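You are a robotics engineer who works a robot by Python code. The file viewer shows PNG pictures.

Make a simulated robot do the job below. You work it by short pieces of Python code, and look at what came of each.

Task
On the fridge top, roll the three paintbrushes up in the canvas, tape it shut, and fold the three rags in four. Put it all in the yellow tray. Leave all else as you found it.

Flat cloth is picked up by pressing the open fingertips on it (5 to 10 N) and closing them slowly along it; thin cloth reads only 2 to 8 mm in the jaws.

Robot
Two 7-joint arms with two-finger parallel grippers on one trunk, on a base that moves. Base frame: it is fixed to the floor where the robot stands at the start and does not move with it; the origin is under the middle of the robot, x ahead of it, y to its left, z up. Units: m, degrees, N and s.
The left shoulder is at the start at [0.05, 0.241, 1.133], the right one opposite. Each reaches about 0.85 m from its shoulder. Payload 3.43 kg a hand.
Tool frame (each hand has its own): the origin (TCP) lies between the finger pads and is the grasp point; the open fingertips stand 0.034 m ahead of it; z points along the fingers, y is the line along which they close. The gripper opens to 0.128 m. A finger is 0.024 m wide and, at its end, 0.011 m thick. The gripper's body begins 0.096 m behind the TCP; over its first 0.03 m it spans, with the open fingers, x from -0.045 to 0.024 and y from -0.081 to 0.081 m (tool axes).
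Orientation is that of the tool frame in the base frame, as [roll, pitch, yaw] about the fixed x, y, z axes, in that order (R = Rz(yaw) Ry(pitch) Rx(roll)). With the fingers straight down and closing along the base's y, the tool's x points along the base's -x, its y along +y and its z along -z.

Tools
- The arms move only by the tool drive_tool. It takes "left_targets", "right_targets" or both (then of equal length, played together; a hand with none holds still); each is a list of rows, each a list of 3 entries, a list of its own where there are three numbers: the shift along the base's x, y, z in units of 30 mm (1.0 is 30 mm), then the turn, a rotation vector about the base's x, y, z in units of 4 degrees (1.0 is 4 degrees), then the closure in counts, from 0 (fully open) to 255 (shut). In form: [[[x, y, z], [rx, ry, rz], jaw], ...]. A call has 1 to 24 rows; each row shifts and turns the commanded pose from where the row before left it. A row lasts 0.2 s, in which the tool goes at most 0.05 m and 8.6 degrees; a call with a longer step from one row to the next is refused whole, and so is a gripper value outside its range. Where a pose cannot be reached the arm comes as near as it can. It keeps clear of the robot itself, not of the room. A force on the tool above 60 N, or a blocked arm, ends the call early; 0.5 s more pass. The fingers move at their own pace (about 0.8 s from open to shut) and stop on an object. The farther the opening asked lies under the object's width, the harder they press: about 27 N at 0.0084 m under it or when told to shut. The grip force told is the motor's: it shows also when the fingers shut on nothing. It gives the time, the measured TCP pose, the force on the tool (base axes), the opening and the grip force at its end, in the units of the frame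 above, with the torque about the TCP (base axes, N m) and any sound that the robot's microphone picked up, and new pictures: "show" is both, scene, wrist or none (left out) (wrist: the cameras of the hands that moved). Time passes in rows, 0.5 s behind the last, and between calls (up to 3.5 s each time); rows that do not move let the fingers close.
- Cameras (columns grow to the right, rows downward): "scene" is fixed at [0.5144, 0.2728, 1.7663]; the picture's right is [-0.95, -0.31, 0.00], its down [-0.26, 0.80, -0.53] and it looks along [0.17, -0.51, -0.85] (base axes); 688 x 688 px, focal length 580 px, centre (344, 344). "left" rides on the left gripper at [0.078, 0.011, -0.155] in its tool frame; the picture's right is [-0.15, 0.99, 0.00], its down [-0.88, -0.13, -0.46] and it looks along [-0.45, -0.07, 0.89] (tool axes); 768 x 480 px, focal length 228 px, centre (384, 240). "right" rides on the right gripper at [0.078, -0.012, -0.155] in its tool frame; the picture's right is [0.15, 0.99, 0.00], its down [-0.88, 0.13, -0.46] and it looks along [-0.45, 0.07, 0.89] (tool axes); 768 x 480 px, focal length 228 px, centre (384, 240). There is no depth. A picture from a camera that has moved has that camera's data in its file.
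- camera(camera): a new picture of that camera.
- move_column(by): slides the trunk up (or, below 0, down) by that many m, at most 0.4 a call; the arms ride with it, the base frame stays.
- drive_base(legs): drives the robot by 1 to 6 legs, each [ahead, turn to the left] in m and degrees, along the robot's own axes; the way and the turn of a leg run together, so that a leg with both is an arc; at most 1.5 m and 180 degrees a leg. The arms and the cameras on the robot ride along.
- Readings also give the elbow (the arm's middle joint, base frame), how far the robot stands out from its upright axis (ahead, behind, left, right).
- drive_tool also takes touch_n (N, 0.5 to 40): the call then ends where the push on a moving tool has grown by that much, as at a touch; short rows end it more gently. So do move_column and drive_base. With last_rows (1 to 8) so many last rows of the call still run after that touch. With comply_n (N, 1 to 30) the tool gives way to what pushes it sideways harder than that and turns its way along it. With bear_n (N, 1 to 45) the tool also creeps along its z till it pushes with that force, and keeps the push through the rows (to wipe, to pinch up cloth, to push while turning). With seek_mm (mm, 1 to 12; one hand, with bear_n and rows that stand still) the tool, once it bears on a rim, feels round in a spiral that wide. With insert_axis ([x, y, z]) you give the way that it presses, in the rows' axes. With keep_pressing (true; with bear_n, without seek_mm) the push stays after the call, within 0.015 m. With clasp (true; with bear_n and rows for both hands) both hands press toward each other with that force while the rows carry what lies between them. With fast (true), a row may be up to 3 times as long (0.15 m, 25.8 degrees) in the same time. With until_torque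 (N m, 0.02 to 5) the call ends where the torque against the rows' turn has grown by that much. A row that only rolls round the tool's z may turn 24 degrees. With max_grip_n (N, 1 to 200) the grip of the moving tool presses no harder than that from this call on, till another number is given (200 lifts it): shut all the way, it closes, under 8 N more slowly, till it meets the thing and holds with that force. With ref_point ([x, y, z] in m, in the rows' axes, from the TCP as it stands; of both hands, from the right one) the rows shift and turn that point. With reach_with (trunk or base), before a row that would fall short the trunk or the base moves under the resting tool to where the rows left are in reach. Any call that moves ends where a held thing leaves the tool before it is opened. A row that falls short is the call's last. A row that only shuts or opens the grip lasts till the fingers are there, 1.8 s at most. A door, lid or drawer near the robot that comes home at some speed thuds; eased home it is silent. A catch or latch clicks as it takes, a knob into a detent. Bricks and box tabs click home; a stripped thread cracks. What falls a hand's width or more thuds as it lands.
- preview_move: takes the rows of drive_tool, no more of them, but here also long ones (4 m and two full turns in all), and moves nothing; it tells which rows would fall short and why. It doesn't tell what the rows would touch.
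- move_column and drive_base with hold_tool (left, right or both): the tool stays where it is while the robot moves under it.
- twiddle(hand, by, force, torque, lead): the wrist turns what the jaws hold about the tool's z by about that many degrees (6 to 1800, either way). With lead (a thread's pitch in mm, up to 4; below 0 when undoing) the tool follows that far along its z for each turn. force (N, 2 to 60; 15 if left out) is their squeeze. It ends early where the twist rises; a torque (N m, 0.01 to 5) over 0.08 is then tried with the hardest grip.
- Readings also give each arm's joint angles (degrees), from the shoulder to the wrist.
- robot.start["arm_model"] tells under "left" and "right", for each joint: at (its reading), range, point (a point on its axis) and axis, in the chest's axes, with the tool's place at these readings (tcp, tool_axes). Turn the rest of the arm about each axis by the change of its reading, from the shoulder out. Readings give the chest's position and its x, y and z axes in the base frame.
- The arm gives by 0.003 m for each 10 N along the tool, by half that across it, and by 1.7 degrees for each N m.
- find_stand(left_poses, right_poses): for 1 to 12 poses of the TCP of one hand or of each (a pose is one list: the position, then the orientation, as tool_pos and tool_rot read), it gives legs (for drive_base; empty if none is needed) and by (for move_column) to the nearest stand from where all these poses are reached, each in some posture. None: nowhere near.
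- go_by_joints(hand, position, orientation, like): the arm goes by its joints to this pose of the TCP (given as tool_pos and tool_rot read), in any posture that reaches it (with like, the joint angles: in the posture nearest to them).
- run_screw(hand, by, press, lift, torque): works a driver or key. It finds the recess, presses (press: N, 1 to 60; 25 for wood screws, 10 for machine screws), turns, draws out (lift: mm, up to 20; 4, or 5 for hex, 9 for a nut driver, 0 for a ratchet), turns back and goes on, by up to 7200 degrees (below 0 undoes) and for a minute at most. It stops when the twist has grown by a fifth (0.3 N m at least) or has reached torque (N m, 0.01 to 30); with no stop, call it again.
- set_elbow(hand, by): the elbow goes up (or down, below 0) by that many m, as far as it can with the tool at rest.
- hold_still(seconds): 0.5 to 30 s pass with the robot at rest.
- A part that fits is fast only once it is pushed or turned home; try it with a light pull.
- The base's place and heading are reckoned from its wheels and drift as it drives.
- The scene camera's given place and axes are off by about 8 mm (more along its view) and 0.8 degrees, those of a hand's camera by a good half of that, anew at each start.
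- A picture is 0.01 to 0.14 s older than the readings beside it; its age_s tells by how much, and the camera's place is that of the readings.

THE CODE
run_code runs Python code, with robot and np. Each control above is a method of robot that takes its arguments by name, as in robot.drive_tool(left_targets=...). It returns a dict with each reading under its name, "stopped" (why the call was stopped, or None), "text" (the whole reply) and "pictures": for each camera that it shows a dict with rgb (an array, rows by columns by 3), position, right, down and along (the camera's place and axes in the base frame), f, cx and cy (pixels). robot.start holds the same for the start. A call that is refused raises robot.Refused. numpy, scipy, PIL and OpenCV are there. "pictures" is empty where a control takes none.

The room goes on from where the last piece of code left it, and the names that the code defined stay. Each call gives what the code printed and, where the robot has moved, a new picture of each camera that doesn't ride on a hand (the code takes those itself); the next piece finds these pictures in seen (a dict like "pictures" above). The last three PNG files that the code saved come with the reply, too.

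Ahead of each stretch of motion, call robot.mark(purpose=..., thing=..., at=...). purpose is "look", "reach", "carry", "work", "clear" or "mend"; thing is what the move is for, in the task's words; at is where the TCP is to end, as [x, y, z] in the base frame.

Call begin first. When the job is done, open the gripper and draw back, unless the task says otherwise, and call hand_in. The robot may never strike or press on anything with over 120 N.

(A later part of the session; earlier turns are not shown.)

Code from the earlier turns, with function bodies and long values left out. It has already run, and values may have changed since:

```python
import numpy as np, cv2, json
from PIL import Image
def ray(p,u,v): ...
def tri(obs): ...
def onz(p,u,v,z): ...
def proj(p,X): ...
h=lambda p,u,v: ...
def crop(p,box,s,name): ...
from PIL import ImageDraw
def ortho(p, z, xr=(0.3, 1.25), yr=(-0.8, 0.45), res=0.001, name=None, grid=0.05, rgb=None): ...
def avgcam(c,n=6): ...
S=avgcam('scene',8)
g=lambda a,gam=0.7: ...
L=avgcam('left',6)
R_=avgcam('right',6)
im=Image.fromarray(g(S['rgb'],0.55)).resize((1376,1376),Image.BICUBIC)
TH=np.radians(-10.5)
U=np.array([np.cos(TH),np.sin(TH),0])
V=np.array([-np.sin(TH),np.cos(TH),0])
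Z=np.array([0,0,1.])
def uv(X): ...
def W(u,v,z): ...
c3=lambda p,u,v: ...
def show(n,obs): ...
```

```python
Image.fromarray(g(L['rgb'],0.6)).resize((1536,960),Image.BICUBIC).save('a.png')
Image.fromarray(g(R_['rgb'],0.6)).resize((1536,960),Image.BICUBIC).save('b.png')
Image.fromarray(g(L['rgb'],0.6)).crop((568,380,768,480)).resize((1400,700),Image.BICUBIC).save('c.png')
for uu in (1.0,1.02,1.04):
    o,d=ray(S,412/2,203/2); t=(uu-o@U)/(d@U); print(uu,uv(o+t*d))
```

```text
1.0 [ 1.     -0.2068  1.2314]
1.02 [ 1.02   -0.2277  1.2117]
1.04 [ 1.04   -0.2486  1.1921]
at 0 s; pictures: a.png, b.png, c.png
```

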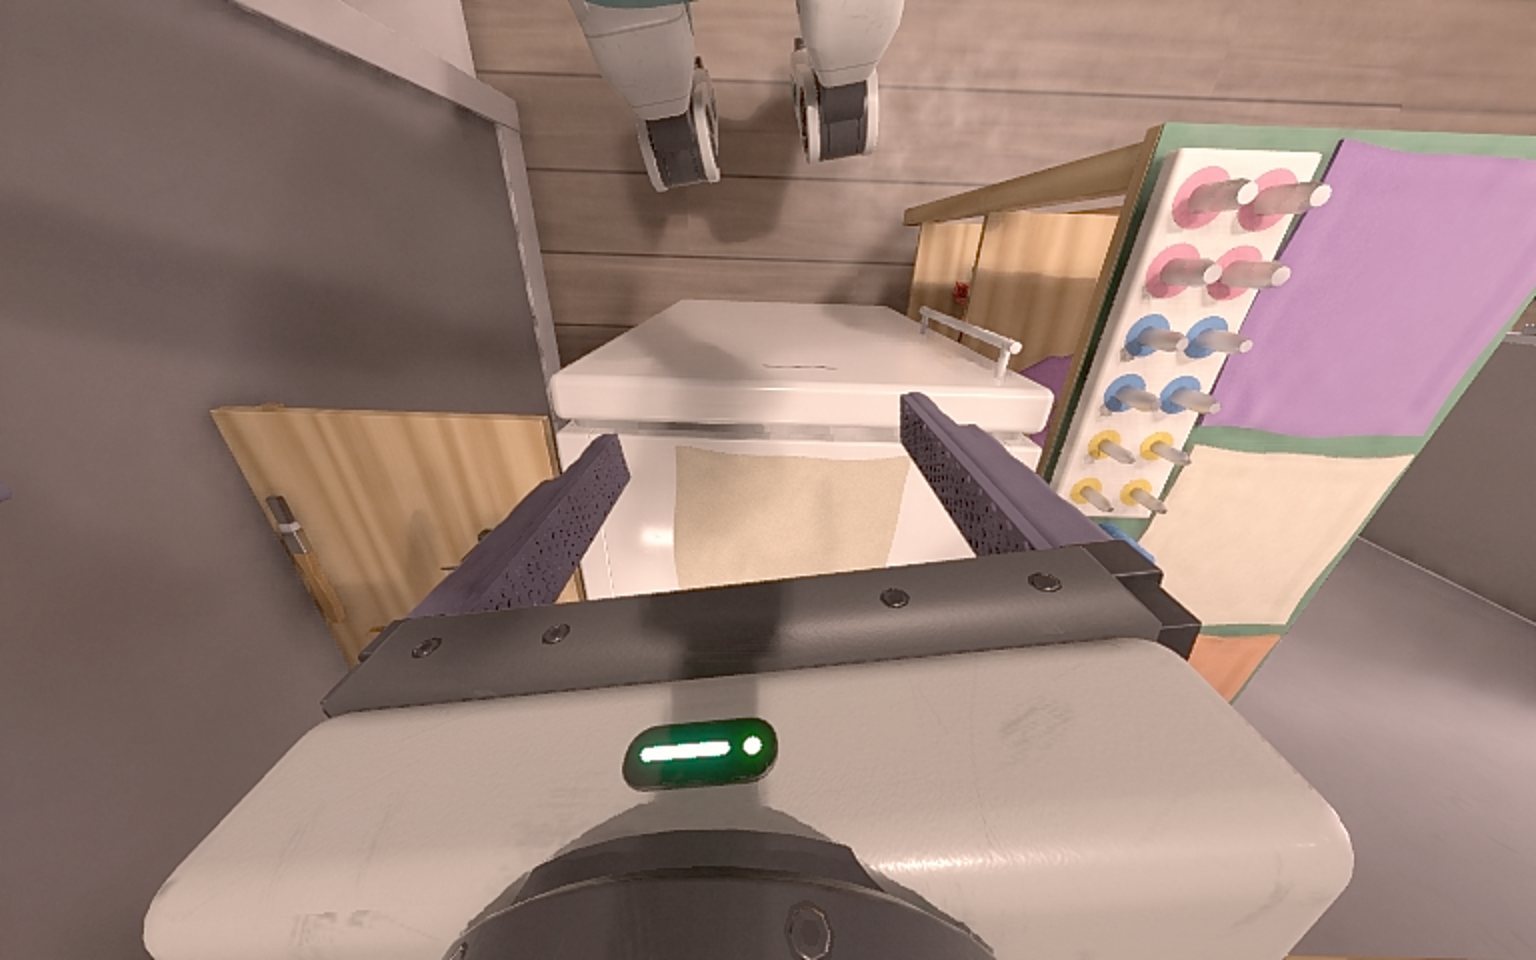

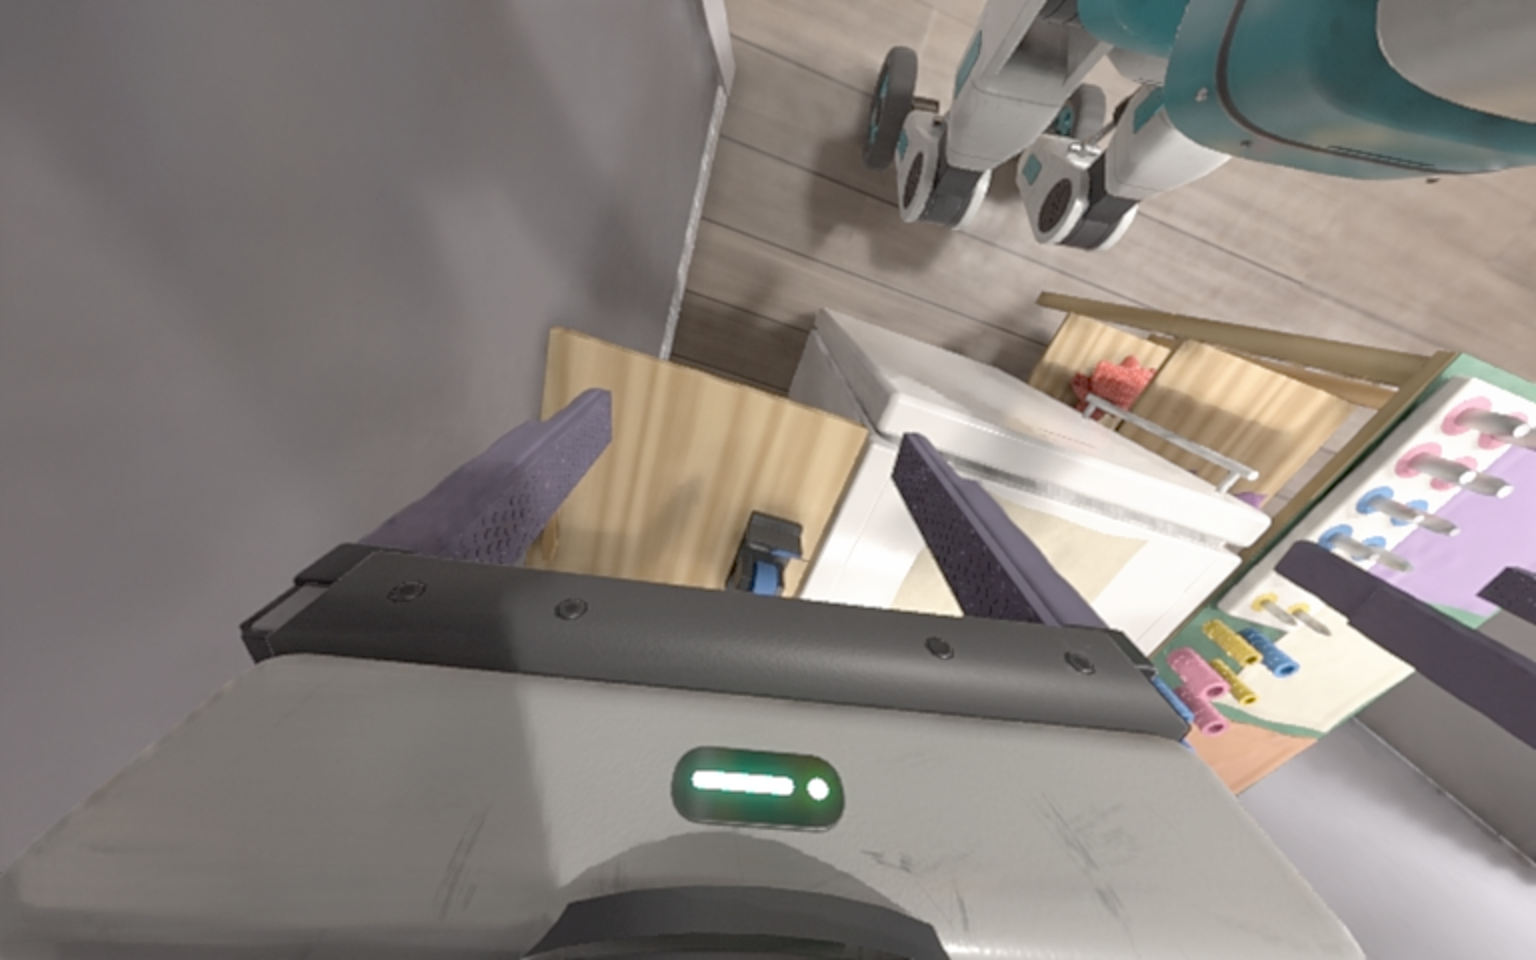

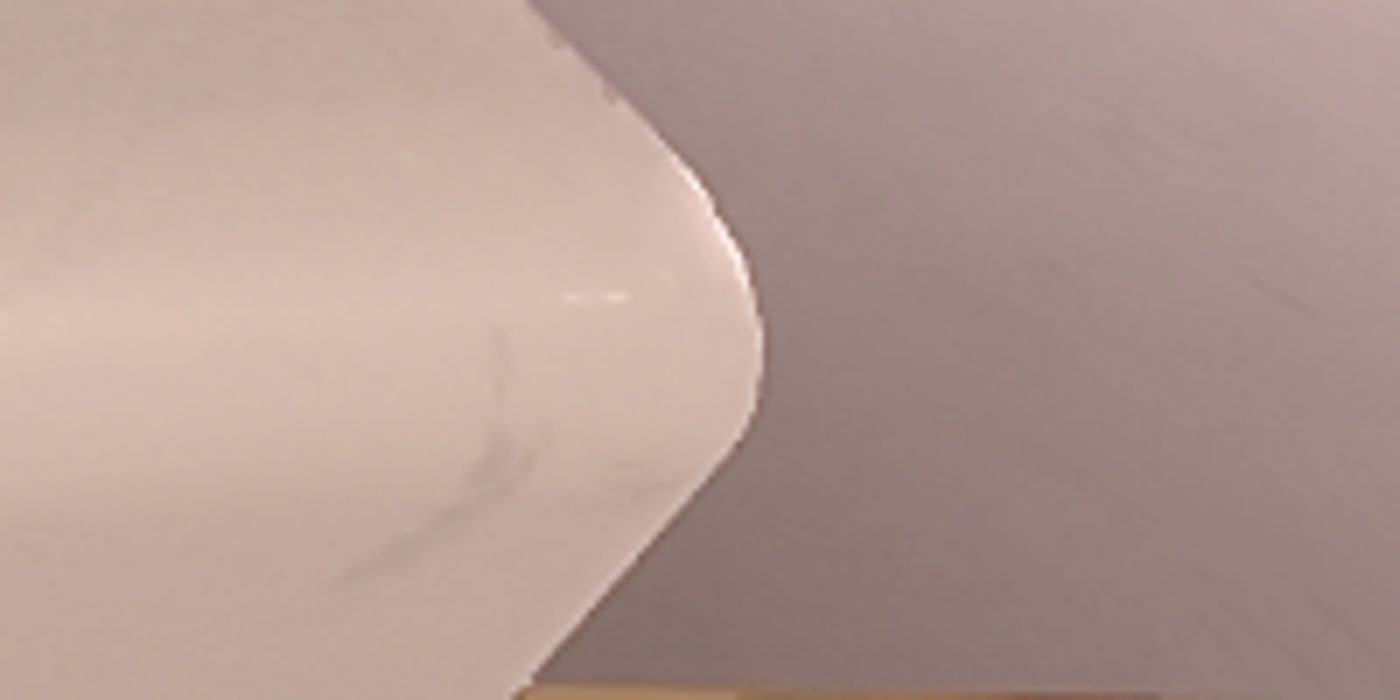

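```python
def edge_int(p1,a,b,p2,uvs):
    o,d1=ray(p1,*a);_,d2=ray(p1,*b);n=np.cross(d1,d2)
    for q in uvs:
        o2,d=ray(p2,*q);t=((o-o2)@n)/(d@n);X=o2+t*d;print(uv(X),X.round(3))
edge_int(S,(690/2,323/2),(0,1178/2),L,[(568+560/7,380+686/7),(568+1100/7,380+693/7)])
crop(dict(rgb=g(S['rgb'],0.55)),(280,110,380,210),10,'a.png')
crop(dict(rgb=g(S['rgb'],0.55)),(0,400,150,620),6,'b.png')
```

```text
[0.8005 0.5079 1.1559] [0.88  0.354 1.156]
[0.801  0.6414 1.1553] [0.904 0.485 1.155]
at 0 s; pictures: a.png, b.png
```

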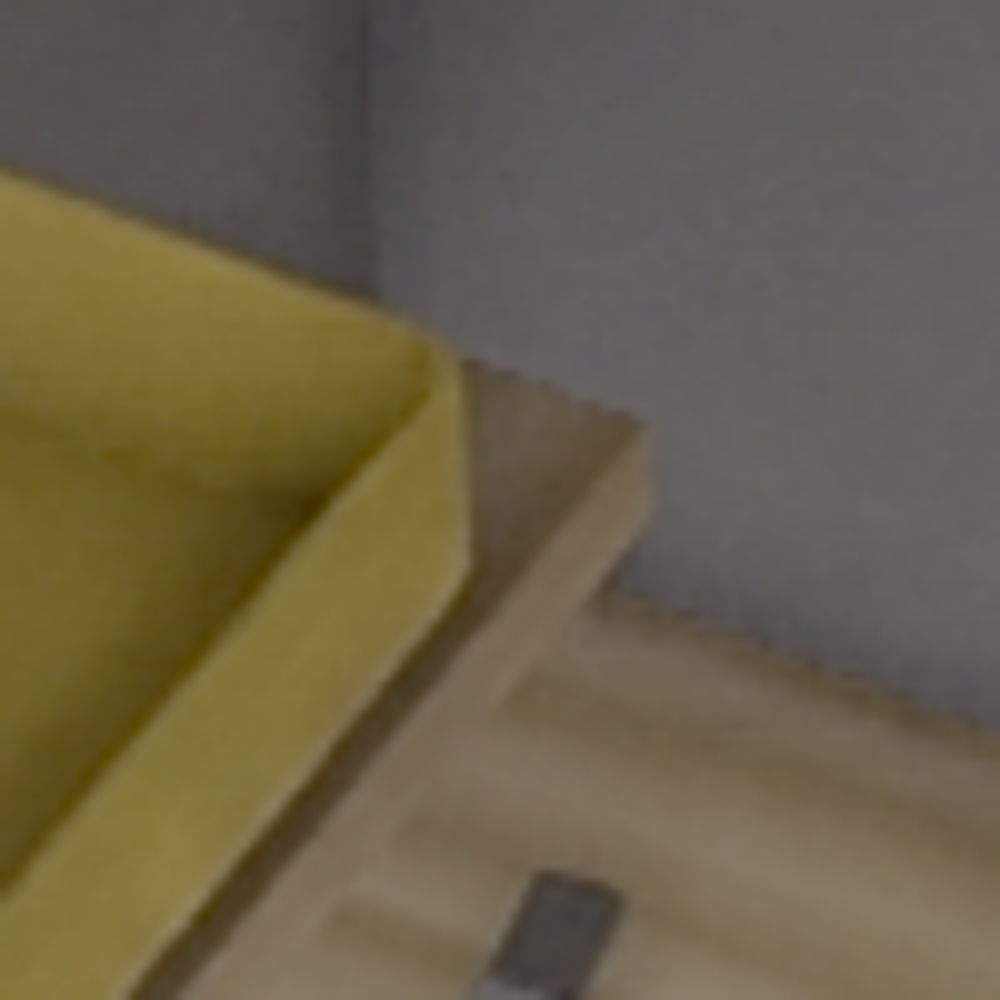

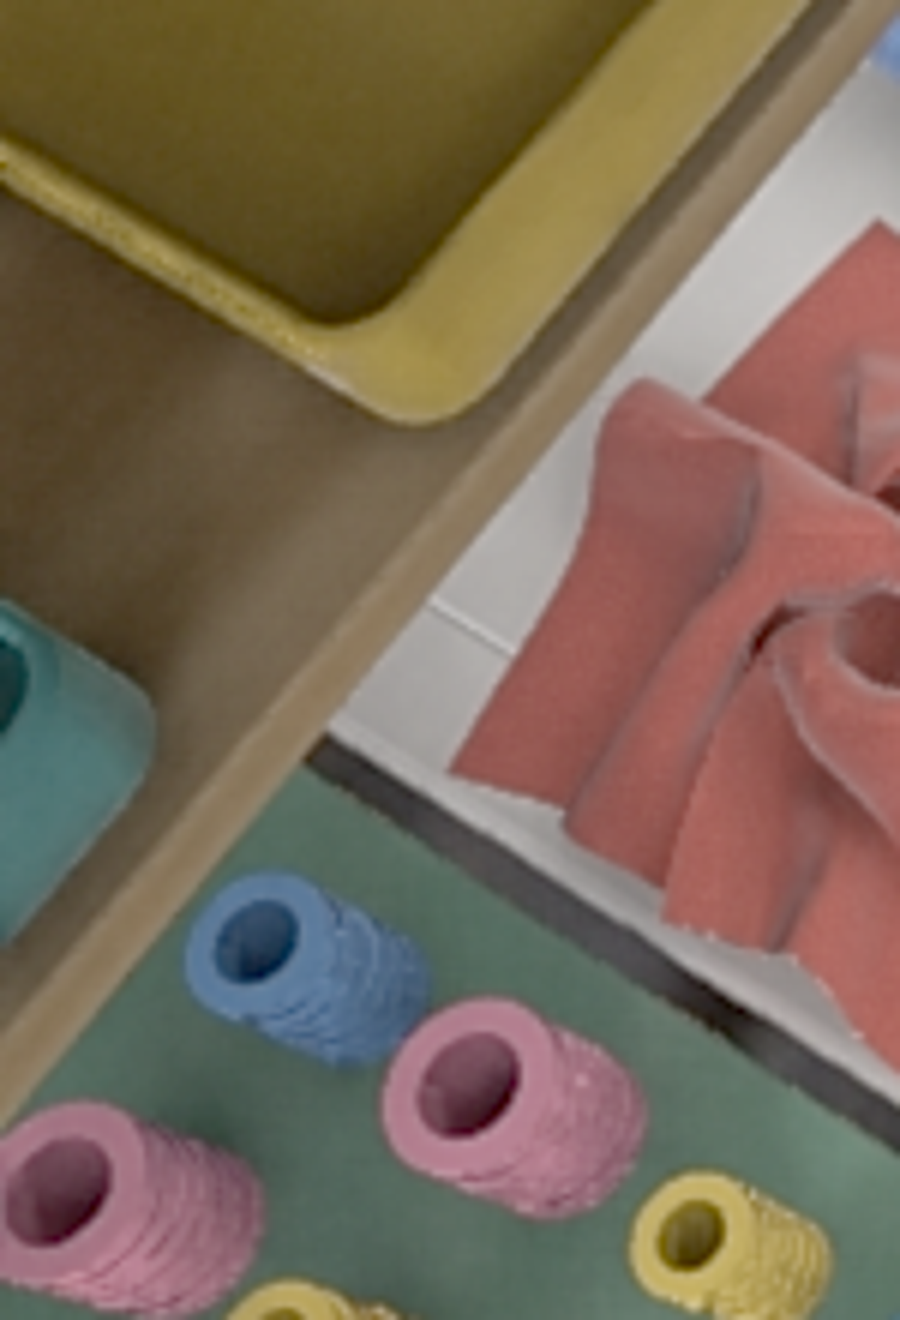

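```python
S=avgcam('scene',16); R_=avgcam('right',12); L=avgcam('left',12)
crop(dict(rgb=g(S['rgb'],0.55)),(360,255,480,345),11,'a.png')
crop(dict(rgb=g(R_['rgb'],0.6)),(350,240,430,305),14,'b.png')
crop(dict(rgb=g(L['rgb'],0.6)),(110,230,270,340),8,'c.png')
```

```text
at 0 s; pictures: a.png, b.png, c.png
```

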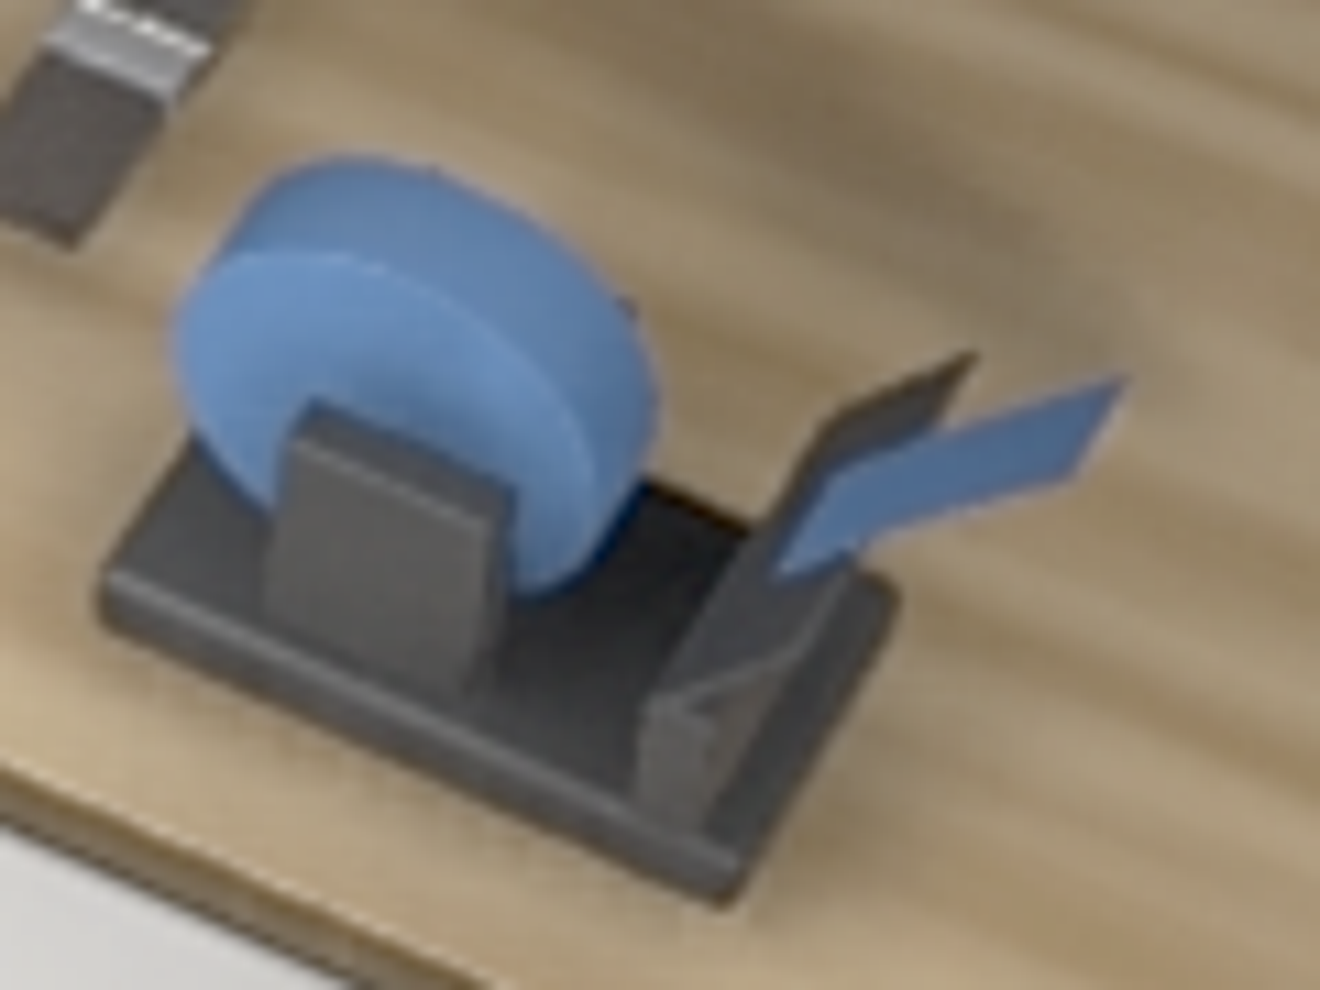

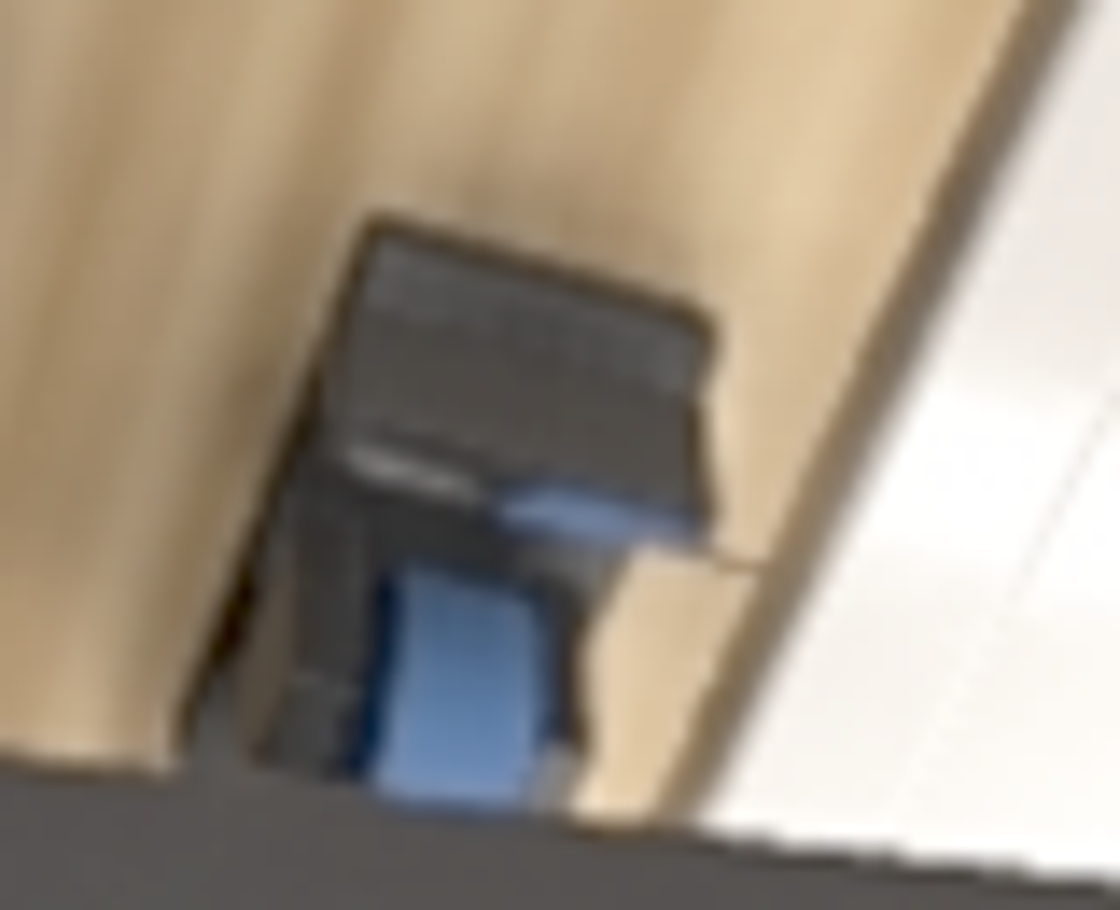

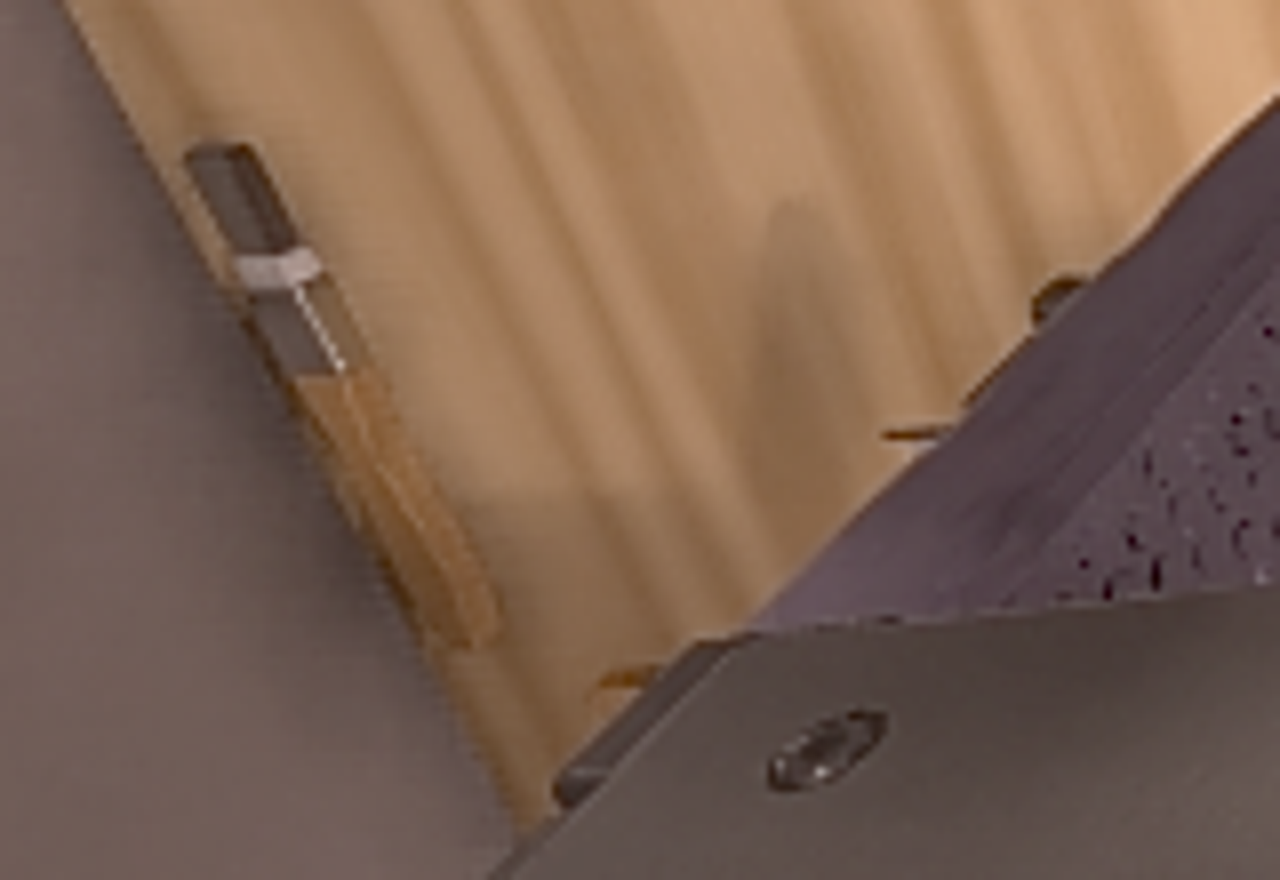

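```python
from scipy.spatial.transform import Rotation as Rot, Slerp
from scipy.optimize import least_squares
AM=robot.start['arm_model']
def rpy2R(r): return Rot.from_euler('xyz',r,degrees=True).as_matrix()
def R2rpy(R): return Rot.from_matrix(R).as_euler('xyz',degrees=True)
ST=dict(robot.start)
def pose(hand,st=None):
    st=st or ST
    return np.array(st[hand+'_tool_pos'],float),rpy2R(st[hand+'_tool_rot'])
def chest(st=None):
    st=st or ST
    return np.array(st['chest position'],float),np.array(st['chest axes'],float).T
def fk(hand,q,ch=None):
    m=AM[hand]; R=np.eye(3); t=np.zeros(3); pts=[]
    for i in range(7):
        p=np.array(m['point'][i]);a=np.array(m['axis'][i]);a=a/np.linalg.norm(a)
        pts.append(R@p+t)
        Ri=Rot.from_rotvec(a*np.radians(q[i]-m['at'][i])).as_matrix()
        t=R@(p-Ri@p)+t; R=R@Ri
    tcp=R@np.array(m['tcp'])+t; Rt=R@np.array(m['tool_axes']).T
    cp,cR=ch or chest()
    return cR@tcp+cp,cR@Rt,np.array(pts)@cR.T+cp
def fingerpts(hand,st=None):
    st=st or ST
    p,R=pose(hand,st);o=st[hand+'_opening']/2
    return np.array([p+R@np.array([x,s*(o+t),0.034]) for s in(-1,1) for x,t in((-.012,0),(.012,0),(.012,.011),(-.012,.011))])
def overlay(p,pts,box,s,name,gam=0.6):
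    im=Image.fromarray(g(p['rgb'],gam)).crop(box); im=im.resize((im.width*s,im.height*s),Image.BICUBIC)
    d=ImageDraw.Draw(im)
    for i,q in enumerate(proj(p,pts)):
        x,y=(q[0]-box[0])*s,(q[1]-box[1])*s; d.ellipse([x-2,y-2,x+2,y+2],fill=(255,0,0)); d.text((x+4,y-4),str(i),fill=(255,255,0))
    im.save(name)
overlay(S,fingerpts('left'),(500,440,640,560),8,'a.png')
overlay(S,fingerpts('right'),(580,150,688,280),8,'b.png')
overlay(R_,fingerpts('right'),(260,170,500,280),6,'c.png')
for hnd in('left','right'):
    m=AM[hnd];pp=np.array(m['point']);print(np.linalg.norm(pp[3]-pp[1]),np.linalg.norm(pp[5]-pp[3]),np.linalg.norm(np.array(m['tcp'])-pp[5]))
print(robot.preview_move(right_targets=[[[20,0,-10],[0,0,0],0]])['text'])
print(robot.preview_move(right_targets=[[[5,0,-5],[0,0,10],0]])['text'])
```

```text
0.31060581127854 0.30067148185353393 0.2360012288103602
0.31071583480730425 0.30064508976532445 0.236
right hand would fall short: row 1 (row 1: joint 1, 2 at its end (1 is at the shoulder); short by 0.375 m and 0.0 degrees; no clear posture reaches the last pose from here; it does with the base 0.45 m ahead and 0.0 to the left; with reach_with the robot looks for a place from which the rows are in reach)
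every row is in reach
at 0 s; pictures: scene, a.png, b.png, c.png
```

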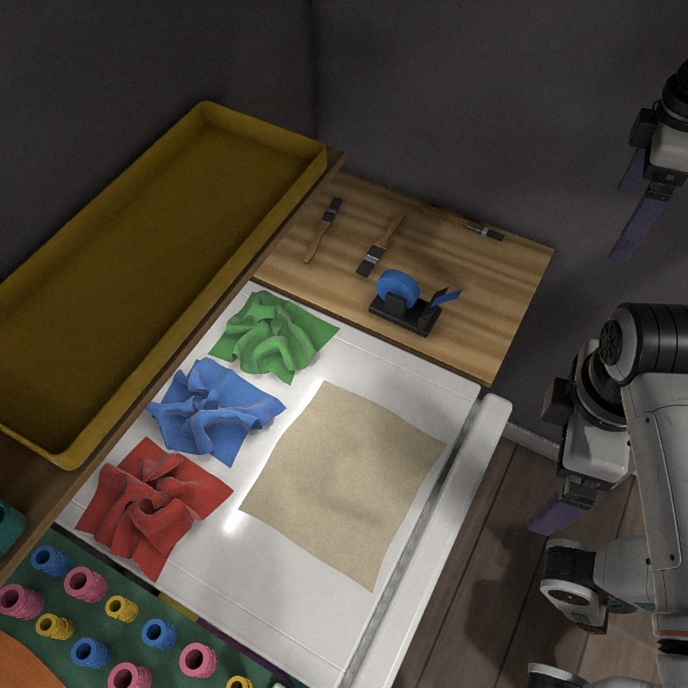

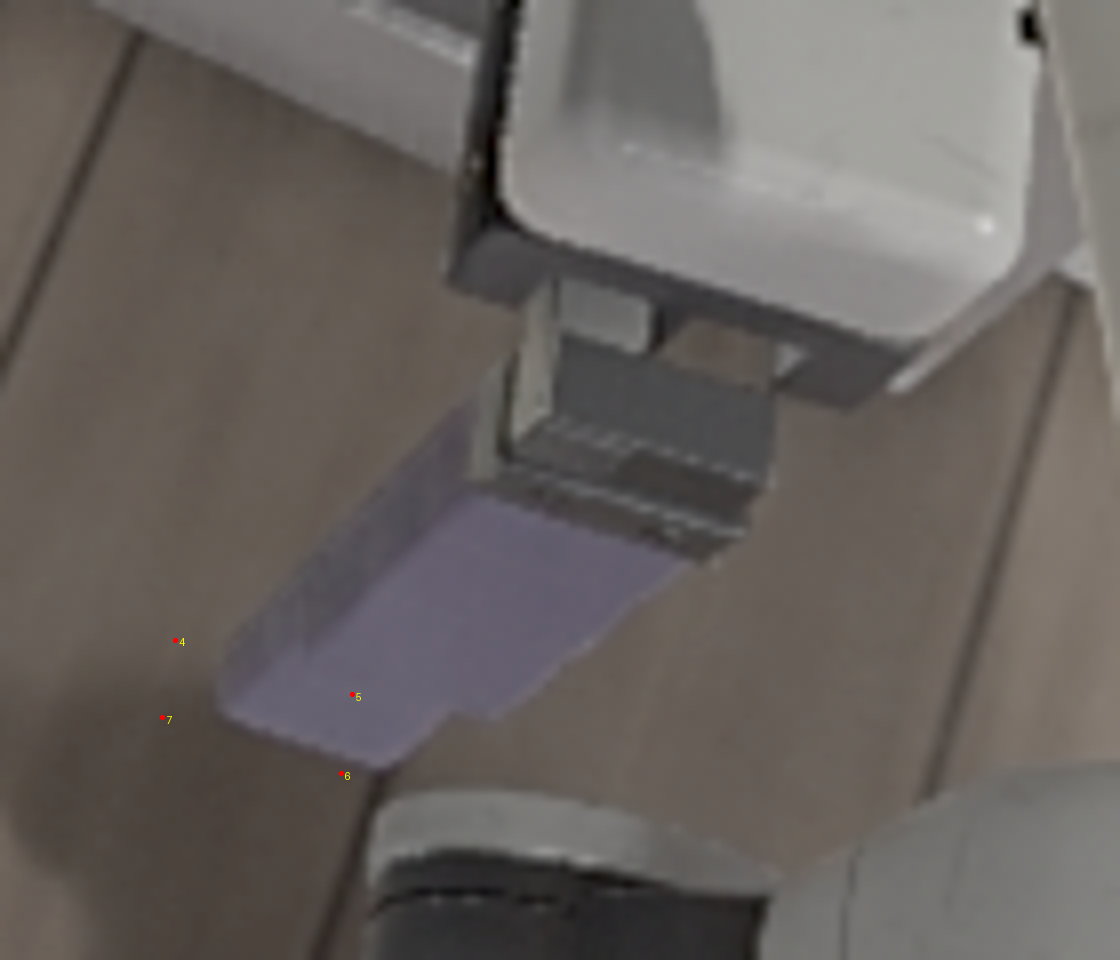

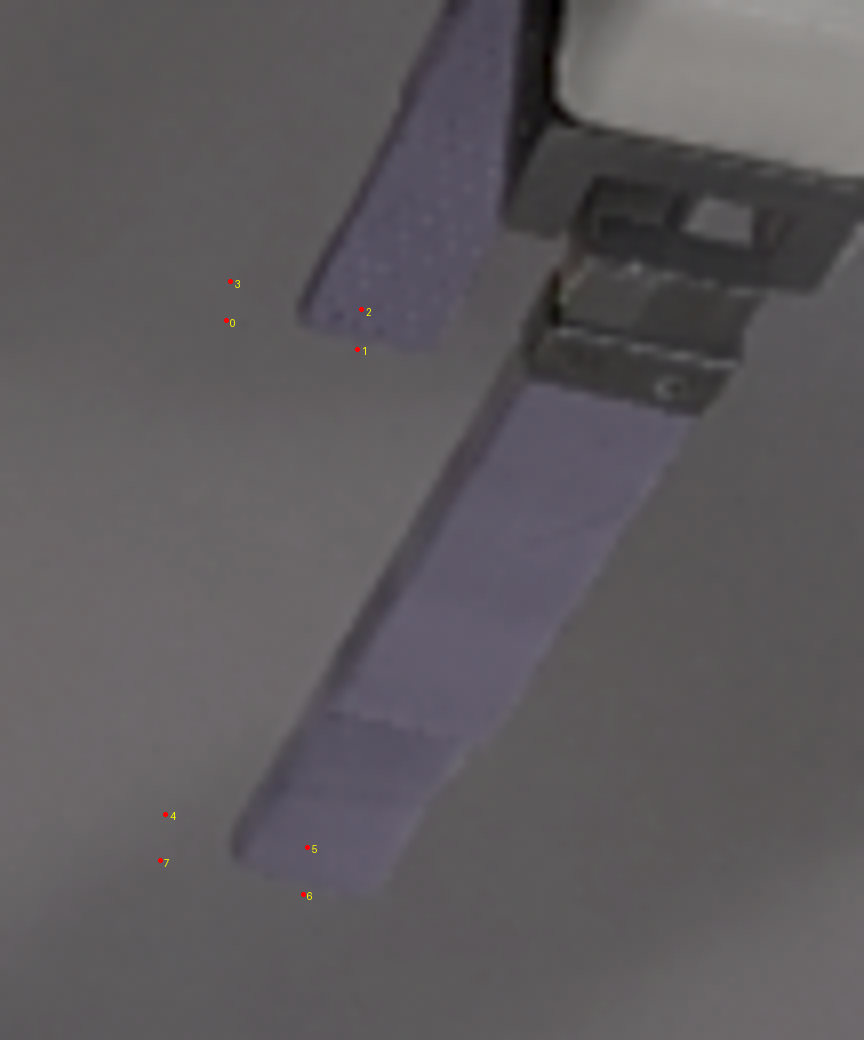

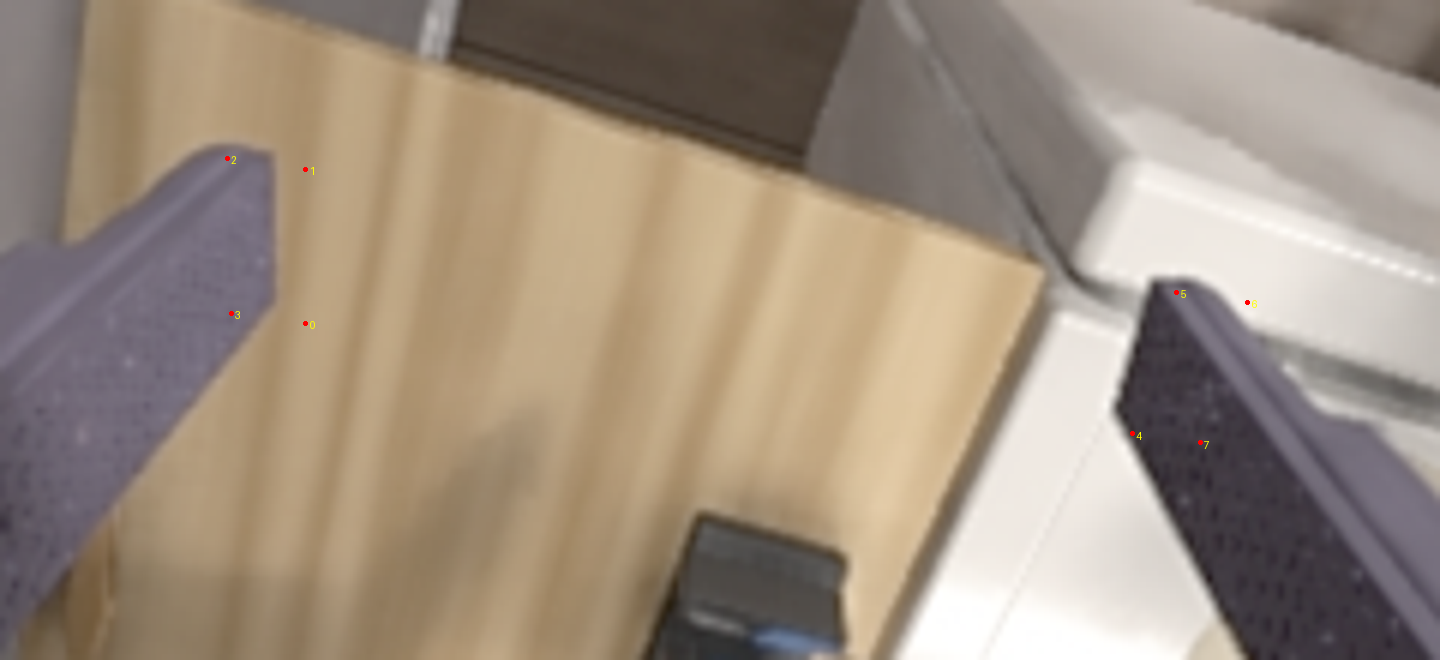

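```python
overlay(L,fingerpts('left'),(260,170,540,300),5,'a.png')
def zoomset(items,name,s=12,hw=12,gam=0.7,cols=5):
    tiles=[]
    for p,u,v,lab in items:
        u0,v0=int(round(u))-hw,int(round(v))-hw
        im=Image.fromarray(g(p['rgb'],gam)).crop((u0,v0,u0+2*hw,v0+2*hw)).resize((2*hw*s,2*hw*s),Image.BICUBIC)
        d=ImageDraw.Draw(im); x,y=(u-u0)*s,(v-v0)*s
        d.line([(x-6,y),(x+6,y)],fill=(255,0,0));d.line([(x,y-6),(x,y+6)],fill=(255,0,0))
        d.text((3,3),f'{lab} {u:.1f},{v:.1f}',fill=(0,255,0)); tiles.append(im)
    n=len(tiles);rows=(n+cols-1)//cols;w=2*hw*s
    out=Image.new('RGB',(cols*(w+4),rows*(w+4)))
    for i,t in enumerate(tiles): out.paste(t,((i%cols)*(w+4),(i//cols)*(w+4)))
    out.save(name)
zoomset([(S,446.5,444,'cNR'),(L,338.5,223.5,'cNR'),(S,373,592.5,'cNL'),(L,454,229,'cNL'),(R_,573.5,271.5,'cNL'),
(S,554,249.5,'wNR'),(L,105.5,205,'wNR'),(R_,276,164,'wNR'),(S,490,384,'wNL'),(L,274,208,'wNL'),(R_,433,214.5,'wNL'),
(S,324,380.5,'cFR'),(S,238.5,509.5,'cFL'),(S,502,240.5,'b3'),(L,140.5,248,'b3')],'b.png')
```

```text
at 0 s; pictures: a.png, b.png
```

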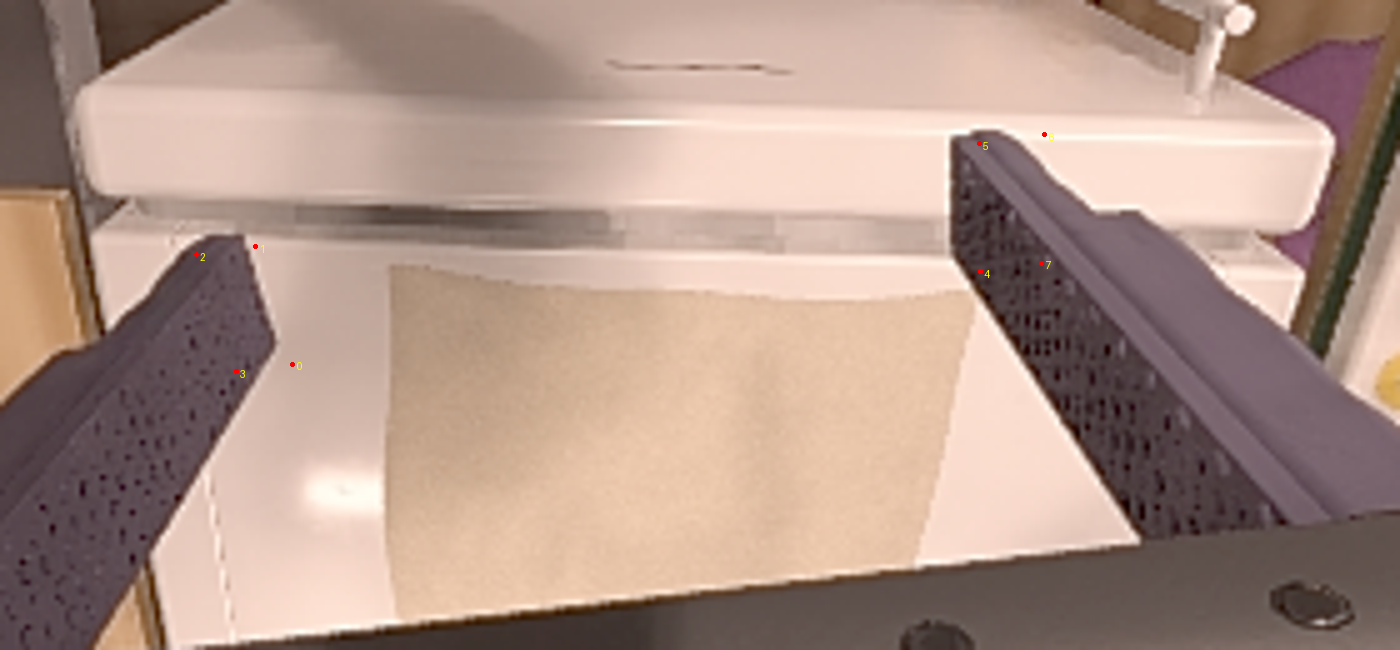

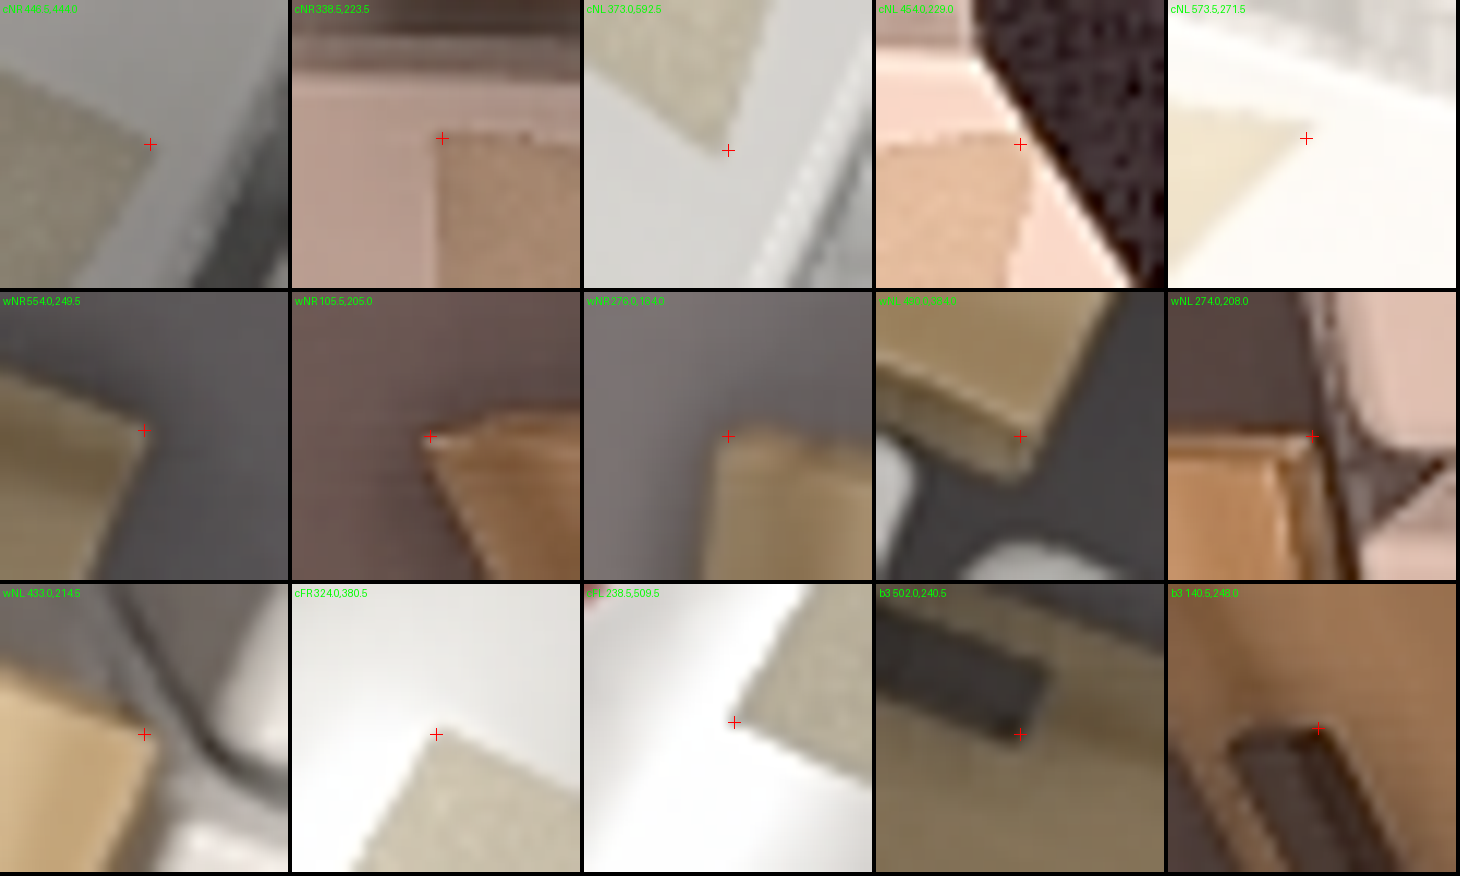

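```python
CAL={c:np.zeros(6) for c in('scene','left','right')}
def cal(p,c,x=None):
    x=CAL[c] if x is None else x
    M=np.array([p['right'],p['down'],p['along']],float).T
    M2=M@Rot.from_rotvec(x[3:]).as_matrix()
    q=dict(p); q['position']=np.array(p['position'])+M@x[:3]; q['right'],q['down'],q['along']=M2.T
    return q
def tp(hand,loc,st=None):
    p,R=pose(hand,st); return p+R@np.array(loc)
KN=[] # (cam,pic,X,uv,sigma)
o=0.064
for pic,c,s,pts in((R_,'right',6,[(.011,-o,273,154),(-.011,-o,275,301),(.011,o,1154,281),(-.011,o,1116,409)]),(L,'left',5,[(.011,-o,243,236),(-.011,-o,276,343),(.011,o,952,138),(-.011,o,952,255)])):
    for x,y,a,b in pts: KN.append((c,pic,tp(c,[x,y,0.034]),(260+a/s,170+b/s),0.7))
KS=[('scene',S,tp('left',[0,o+.009,.034]),(500+299.5/8,440+740/8),1.2),
    ('scene',S,tp('right',[0,-o,.034]),(580+368/8,150+338.5/8),0.7),
    ('scene',S,tp('right',[0,o+.009,.034]),(580+304/8,150+877.5/8),1.2)]
FE={'cNR':[('scene',S,447.3,444.3),('left',L,338,222.9)],
'cNL':[('scene',S,372.5,593.6),('left',L,455.5,227.8),('right',R_,575,270.2)],
'wNR':[('scene',S,554.6,249.5),('left',L,104.8,205),('right',R_,275.5,163.3)],
'wNL':[('scene',S,490.5,384.3),('left',L,271.3,209),('right',R_,434,215)],
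'b3':[('scene',S,502,240.8),('left',L,140.5,248.2)],
'htop':[('left',L,200+923/3,521/3),('right',R_,200+1279/3,713/3)],
'hbot':[('left',L,200+785/3,465/3),('right',R_,200+1035/3,598/3)],
'dbr':[('left',L,200+420/3,451/3),('right',R_,200+634/3,463/3)],
'tc':[('left',L,583,62),('right',R_,729,176)],
'peg':[('left',L,623.5,96),('right',R_,761,215)]}
names=list(FE)
def res(x):
    C={c:x[6*i:6*i+6] for i,c in enumerate(('scene','left','right'))}
    r=[]
    r+=list(C['scene']/np.array([.005,.005,.009,.008,.008,.008]))
    for c in('left','right'): r+=list(C[c]/np.array([.003,.003,.005,.005,.005,.005]))
    for c,p,X,q,s in KN+KS: r+=list((proj(cal(p,c,C[c]),X)-q)/s)
    for i,n in enumerate(names):
        for c,p,a,b in FE[n]: r+=list((proj(cal(p,c,C[c]),x[18+3*i:21+3*i])-(a,b))/0.7)
    z=lambda n:x[20+3*names.index(n)]
    r+=[(z('cNR')-z('cNL'))/.001,(z('wNR')-z('wNL'))/.001]
    return np.array(r)
x0=np.concatenate([np.zeros(18)]+[tri([(p,a,b) for c,p,a,b in FE[n]])[0] for n in names])
sol=least_squares(res,x0,loss='soft_l1',x_scale=0.01)
for i,c in enumerate(('scene','left','right')): CAL[c]=sol.x[6*i:6*i+6]; print(c,(CAL[c][:3]*1000).round(1),np.degrees(CAL[c][3:]).round(2))
print(res(sol.x).round(1))
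for i,n in enumerate(names): print(n,uv(sol.x[18+3*i:21+3*i]))
```

```text
scene [-1.6 -2.4 -0.5] [-0.28 -0.57 -0.46]
left [ 4.3  2.7 -4. ] [-0.04 -0.11 -0.17]
right [3.6 1.9 2.3] [-0.18  0.01  0.08]
[-0.3 -0.5 -0.1 -0.6 -1.2 -1.   1.4  0.9 -0.8 -0.1 -0.4 -0.6  1.2  0.6
  0.5 -0.6  0.   0.3  0.2  0.4  0.1 -0.4  0.3 -0.5 -0.3  0.5  0.1  0.3
  0.3  0.2 -0.3  0.1  0.2 -0.3  0.2  0.   0.  -0.4 -0.1 -0.3 -0.5  0.4
 -0.8 -0.3  0.1 -0.4  0.7 -0.5 -0.1  0.6 -0.   0.1  0.  -0.4 -0.2  0.3
  0.3  0.4 -0.1  1.7 -0.  -0.3 -0.2  0.2 -0.3 -0.  -0.  -0.1 -0.   0.1
  0.   0.1  0.  -0.1  0.   0.1  0.  -0.1 -0.  -0.2 -0.1  0.3  0.   0.2
  0.1 -0.3  0.2  0.1]
cNR [ 0.4934 -0.0472  0.847 ]
cNL [0.4937 0.2204 0.8468]
wNR [ 0.4748 -0.5563  0.8419]
wNL [ 0.472  -0.1933  0.8418]
b3 [ 0.5788 -0.5192  0.8482]
htop [0.3777 0.3244 0.8066]
hbot [0.3784 0.3255 0.466 ]
dbr [ 0.4242 -0.1776  0.0526]
tc [0.183  0.3857 0.8325]
peg [0.2384 0.4168 0.9049]
at 0 s; pictures: none, as the robot has not moved
```

```python
def ouv(p,z,ur=(0.4,1.0),vr=(-0.62,0.42),res=0.0008,name=None,grid=0.05,gam=0.7,marks=()):
    us=ur[1]-(np.arange(int((ur[1]-ur[0])/res))+.5)*res; vs=vr[1]-(np.arange(int((vr[1]-vr[0])/res))+.5)*res
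    A,B=np.meshgrid(us,vs,indexing='ij')
    D=A[...,None]*U+B[...,None]*V+z*Z-np.array(p['position'])
    a=D@np.array(p['along']); a=np.where(a>1e-3,a,1e-3)
    u=p['cx']+p['f']*(D@np.array(p['right']))/a; v=p['cy']+p['f']*(D@np.array(p['down']))/a
    img=cv2.remap(g(p['rgb'],gam),np.clip(u-0.5,-9,2000).astype(np.float32),np.clip(v-0.5,-9,2000).astype(np.float32),cv2.INTER_CUBIC)
    im=Image.fromarray(img); d=ImageDraw.Draw(im,'RGBA')
    if grid:
        for x in np.arange(np.ceil(ur[0]/grid-1e-6)*grid,ur[1],grid):
            r=(ur[1]-x)/res; d.line([(0,r),(im.width,r)],fill=(0,255,255,70)); d.text((2,r-11),f'{x:.2f}',fill=(255,0,255,255))
        for y in np.arange(np.ceil(vr[0]/grid-1e-6)*grid,vr[1],grid):
            c=(vr[1]-y)/res; d.line([(c,0),(c,im.height)],fill=(0,255,255,70)); d.text((c+2,2),f'{y:.2f}',fill=(255,0,255,255))
    for m in marks:
        x,y=(vr[1]-m[1])/res,(ur[1]-m[0])/res; d.ellipse([x-3,y-3,x+3,y+3],outline=(255,0,0,255))
    if name: im.save(name)
    return im
S0=cal(S,'scene'); L0=cal(L,'left'); R0=cal(R_,'right')
ouv(S0,0.846,name='a.png',res=0.0007)
ouv(S0,0.851,ur=(0.52,0.98),vr=(-0.6,-0.18),res=0.0004,grid=0.02,name='b.png',gam=0.55)
ouv(L0,0.851,ur=(0.46,0.8),vr=(-0.6,-0.4),res=0.0004,grid=0.02,name='c.png',gam=0.55)
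```

```text
at 0 s; pictures: a.png, b.png, c.png
```

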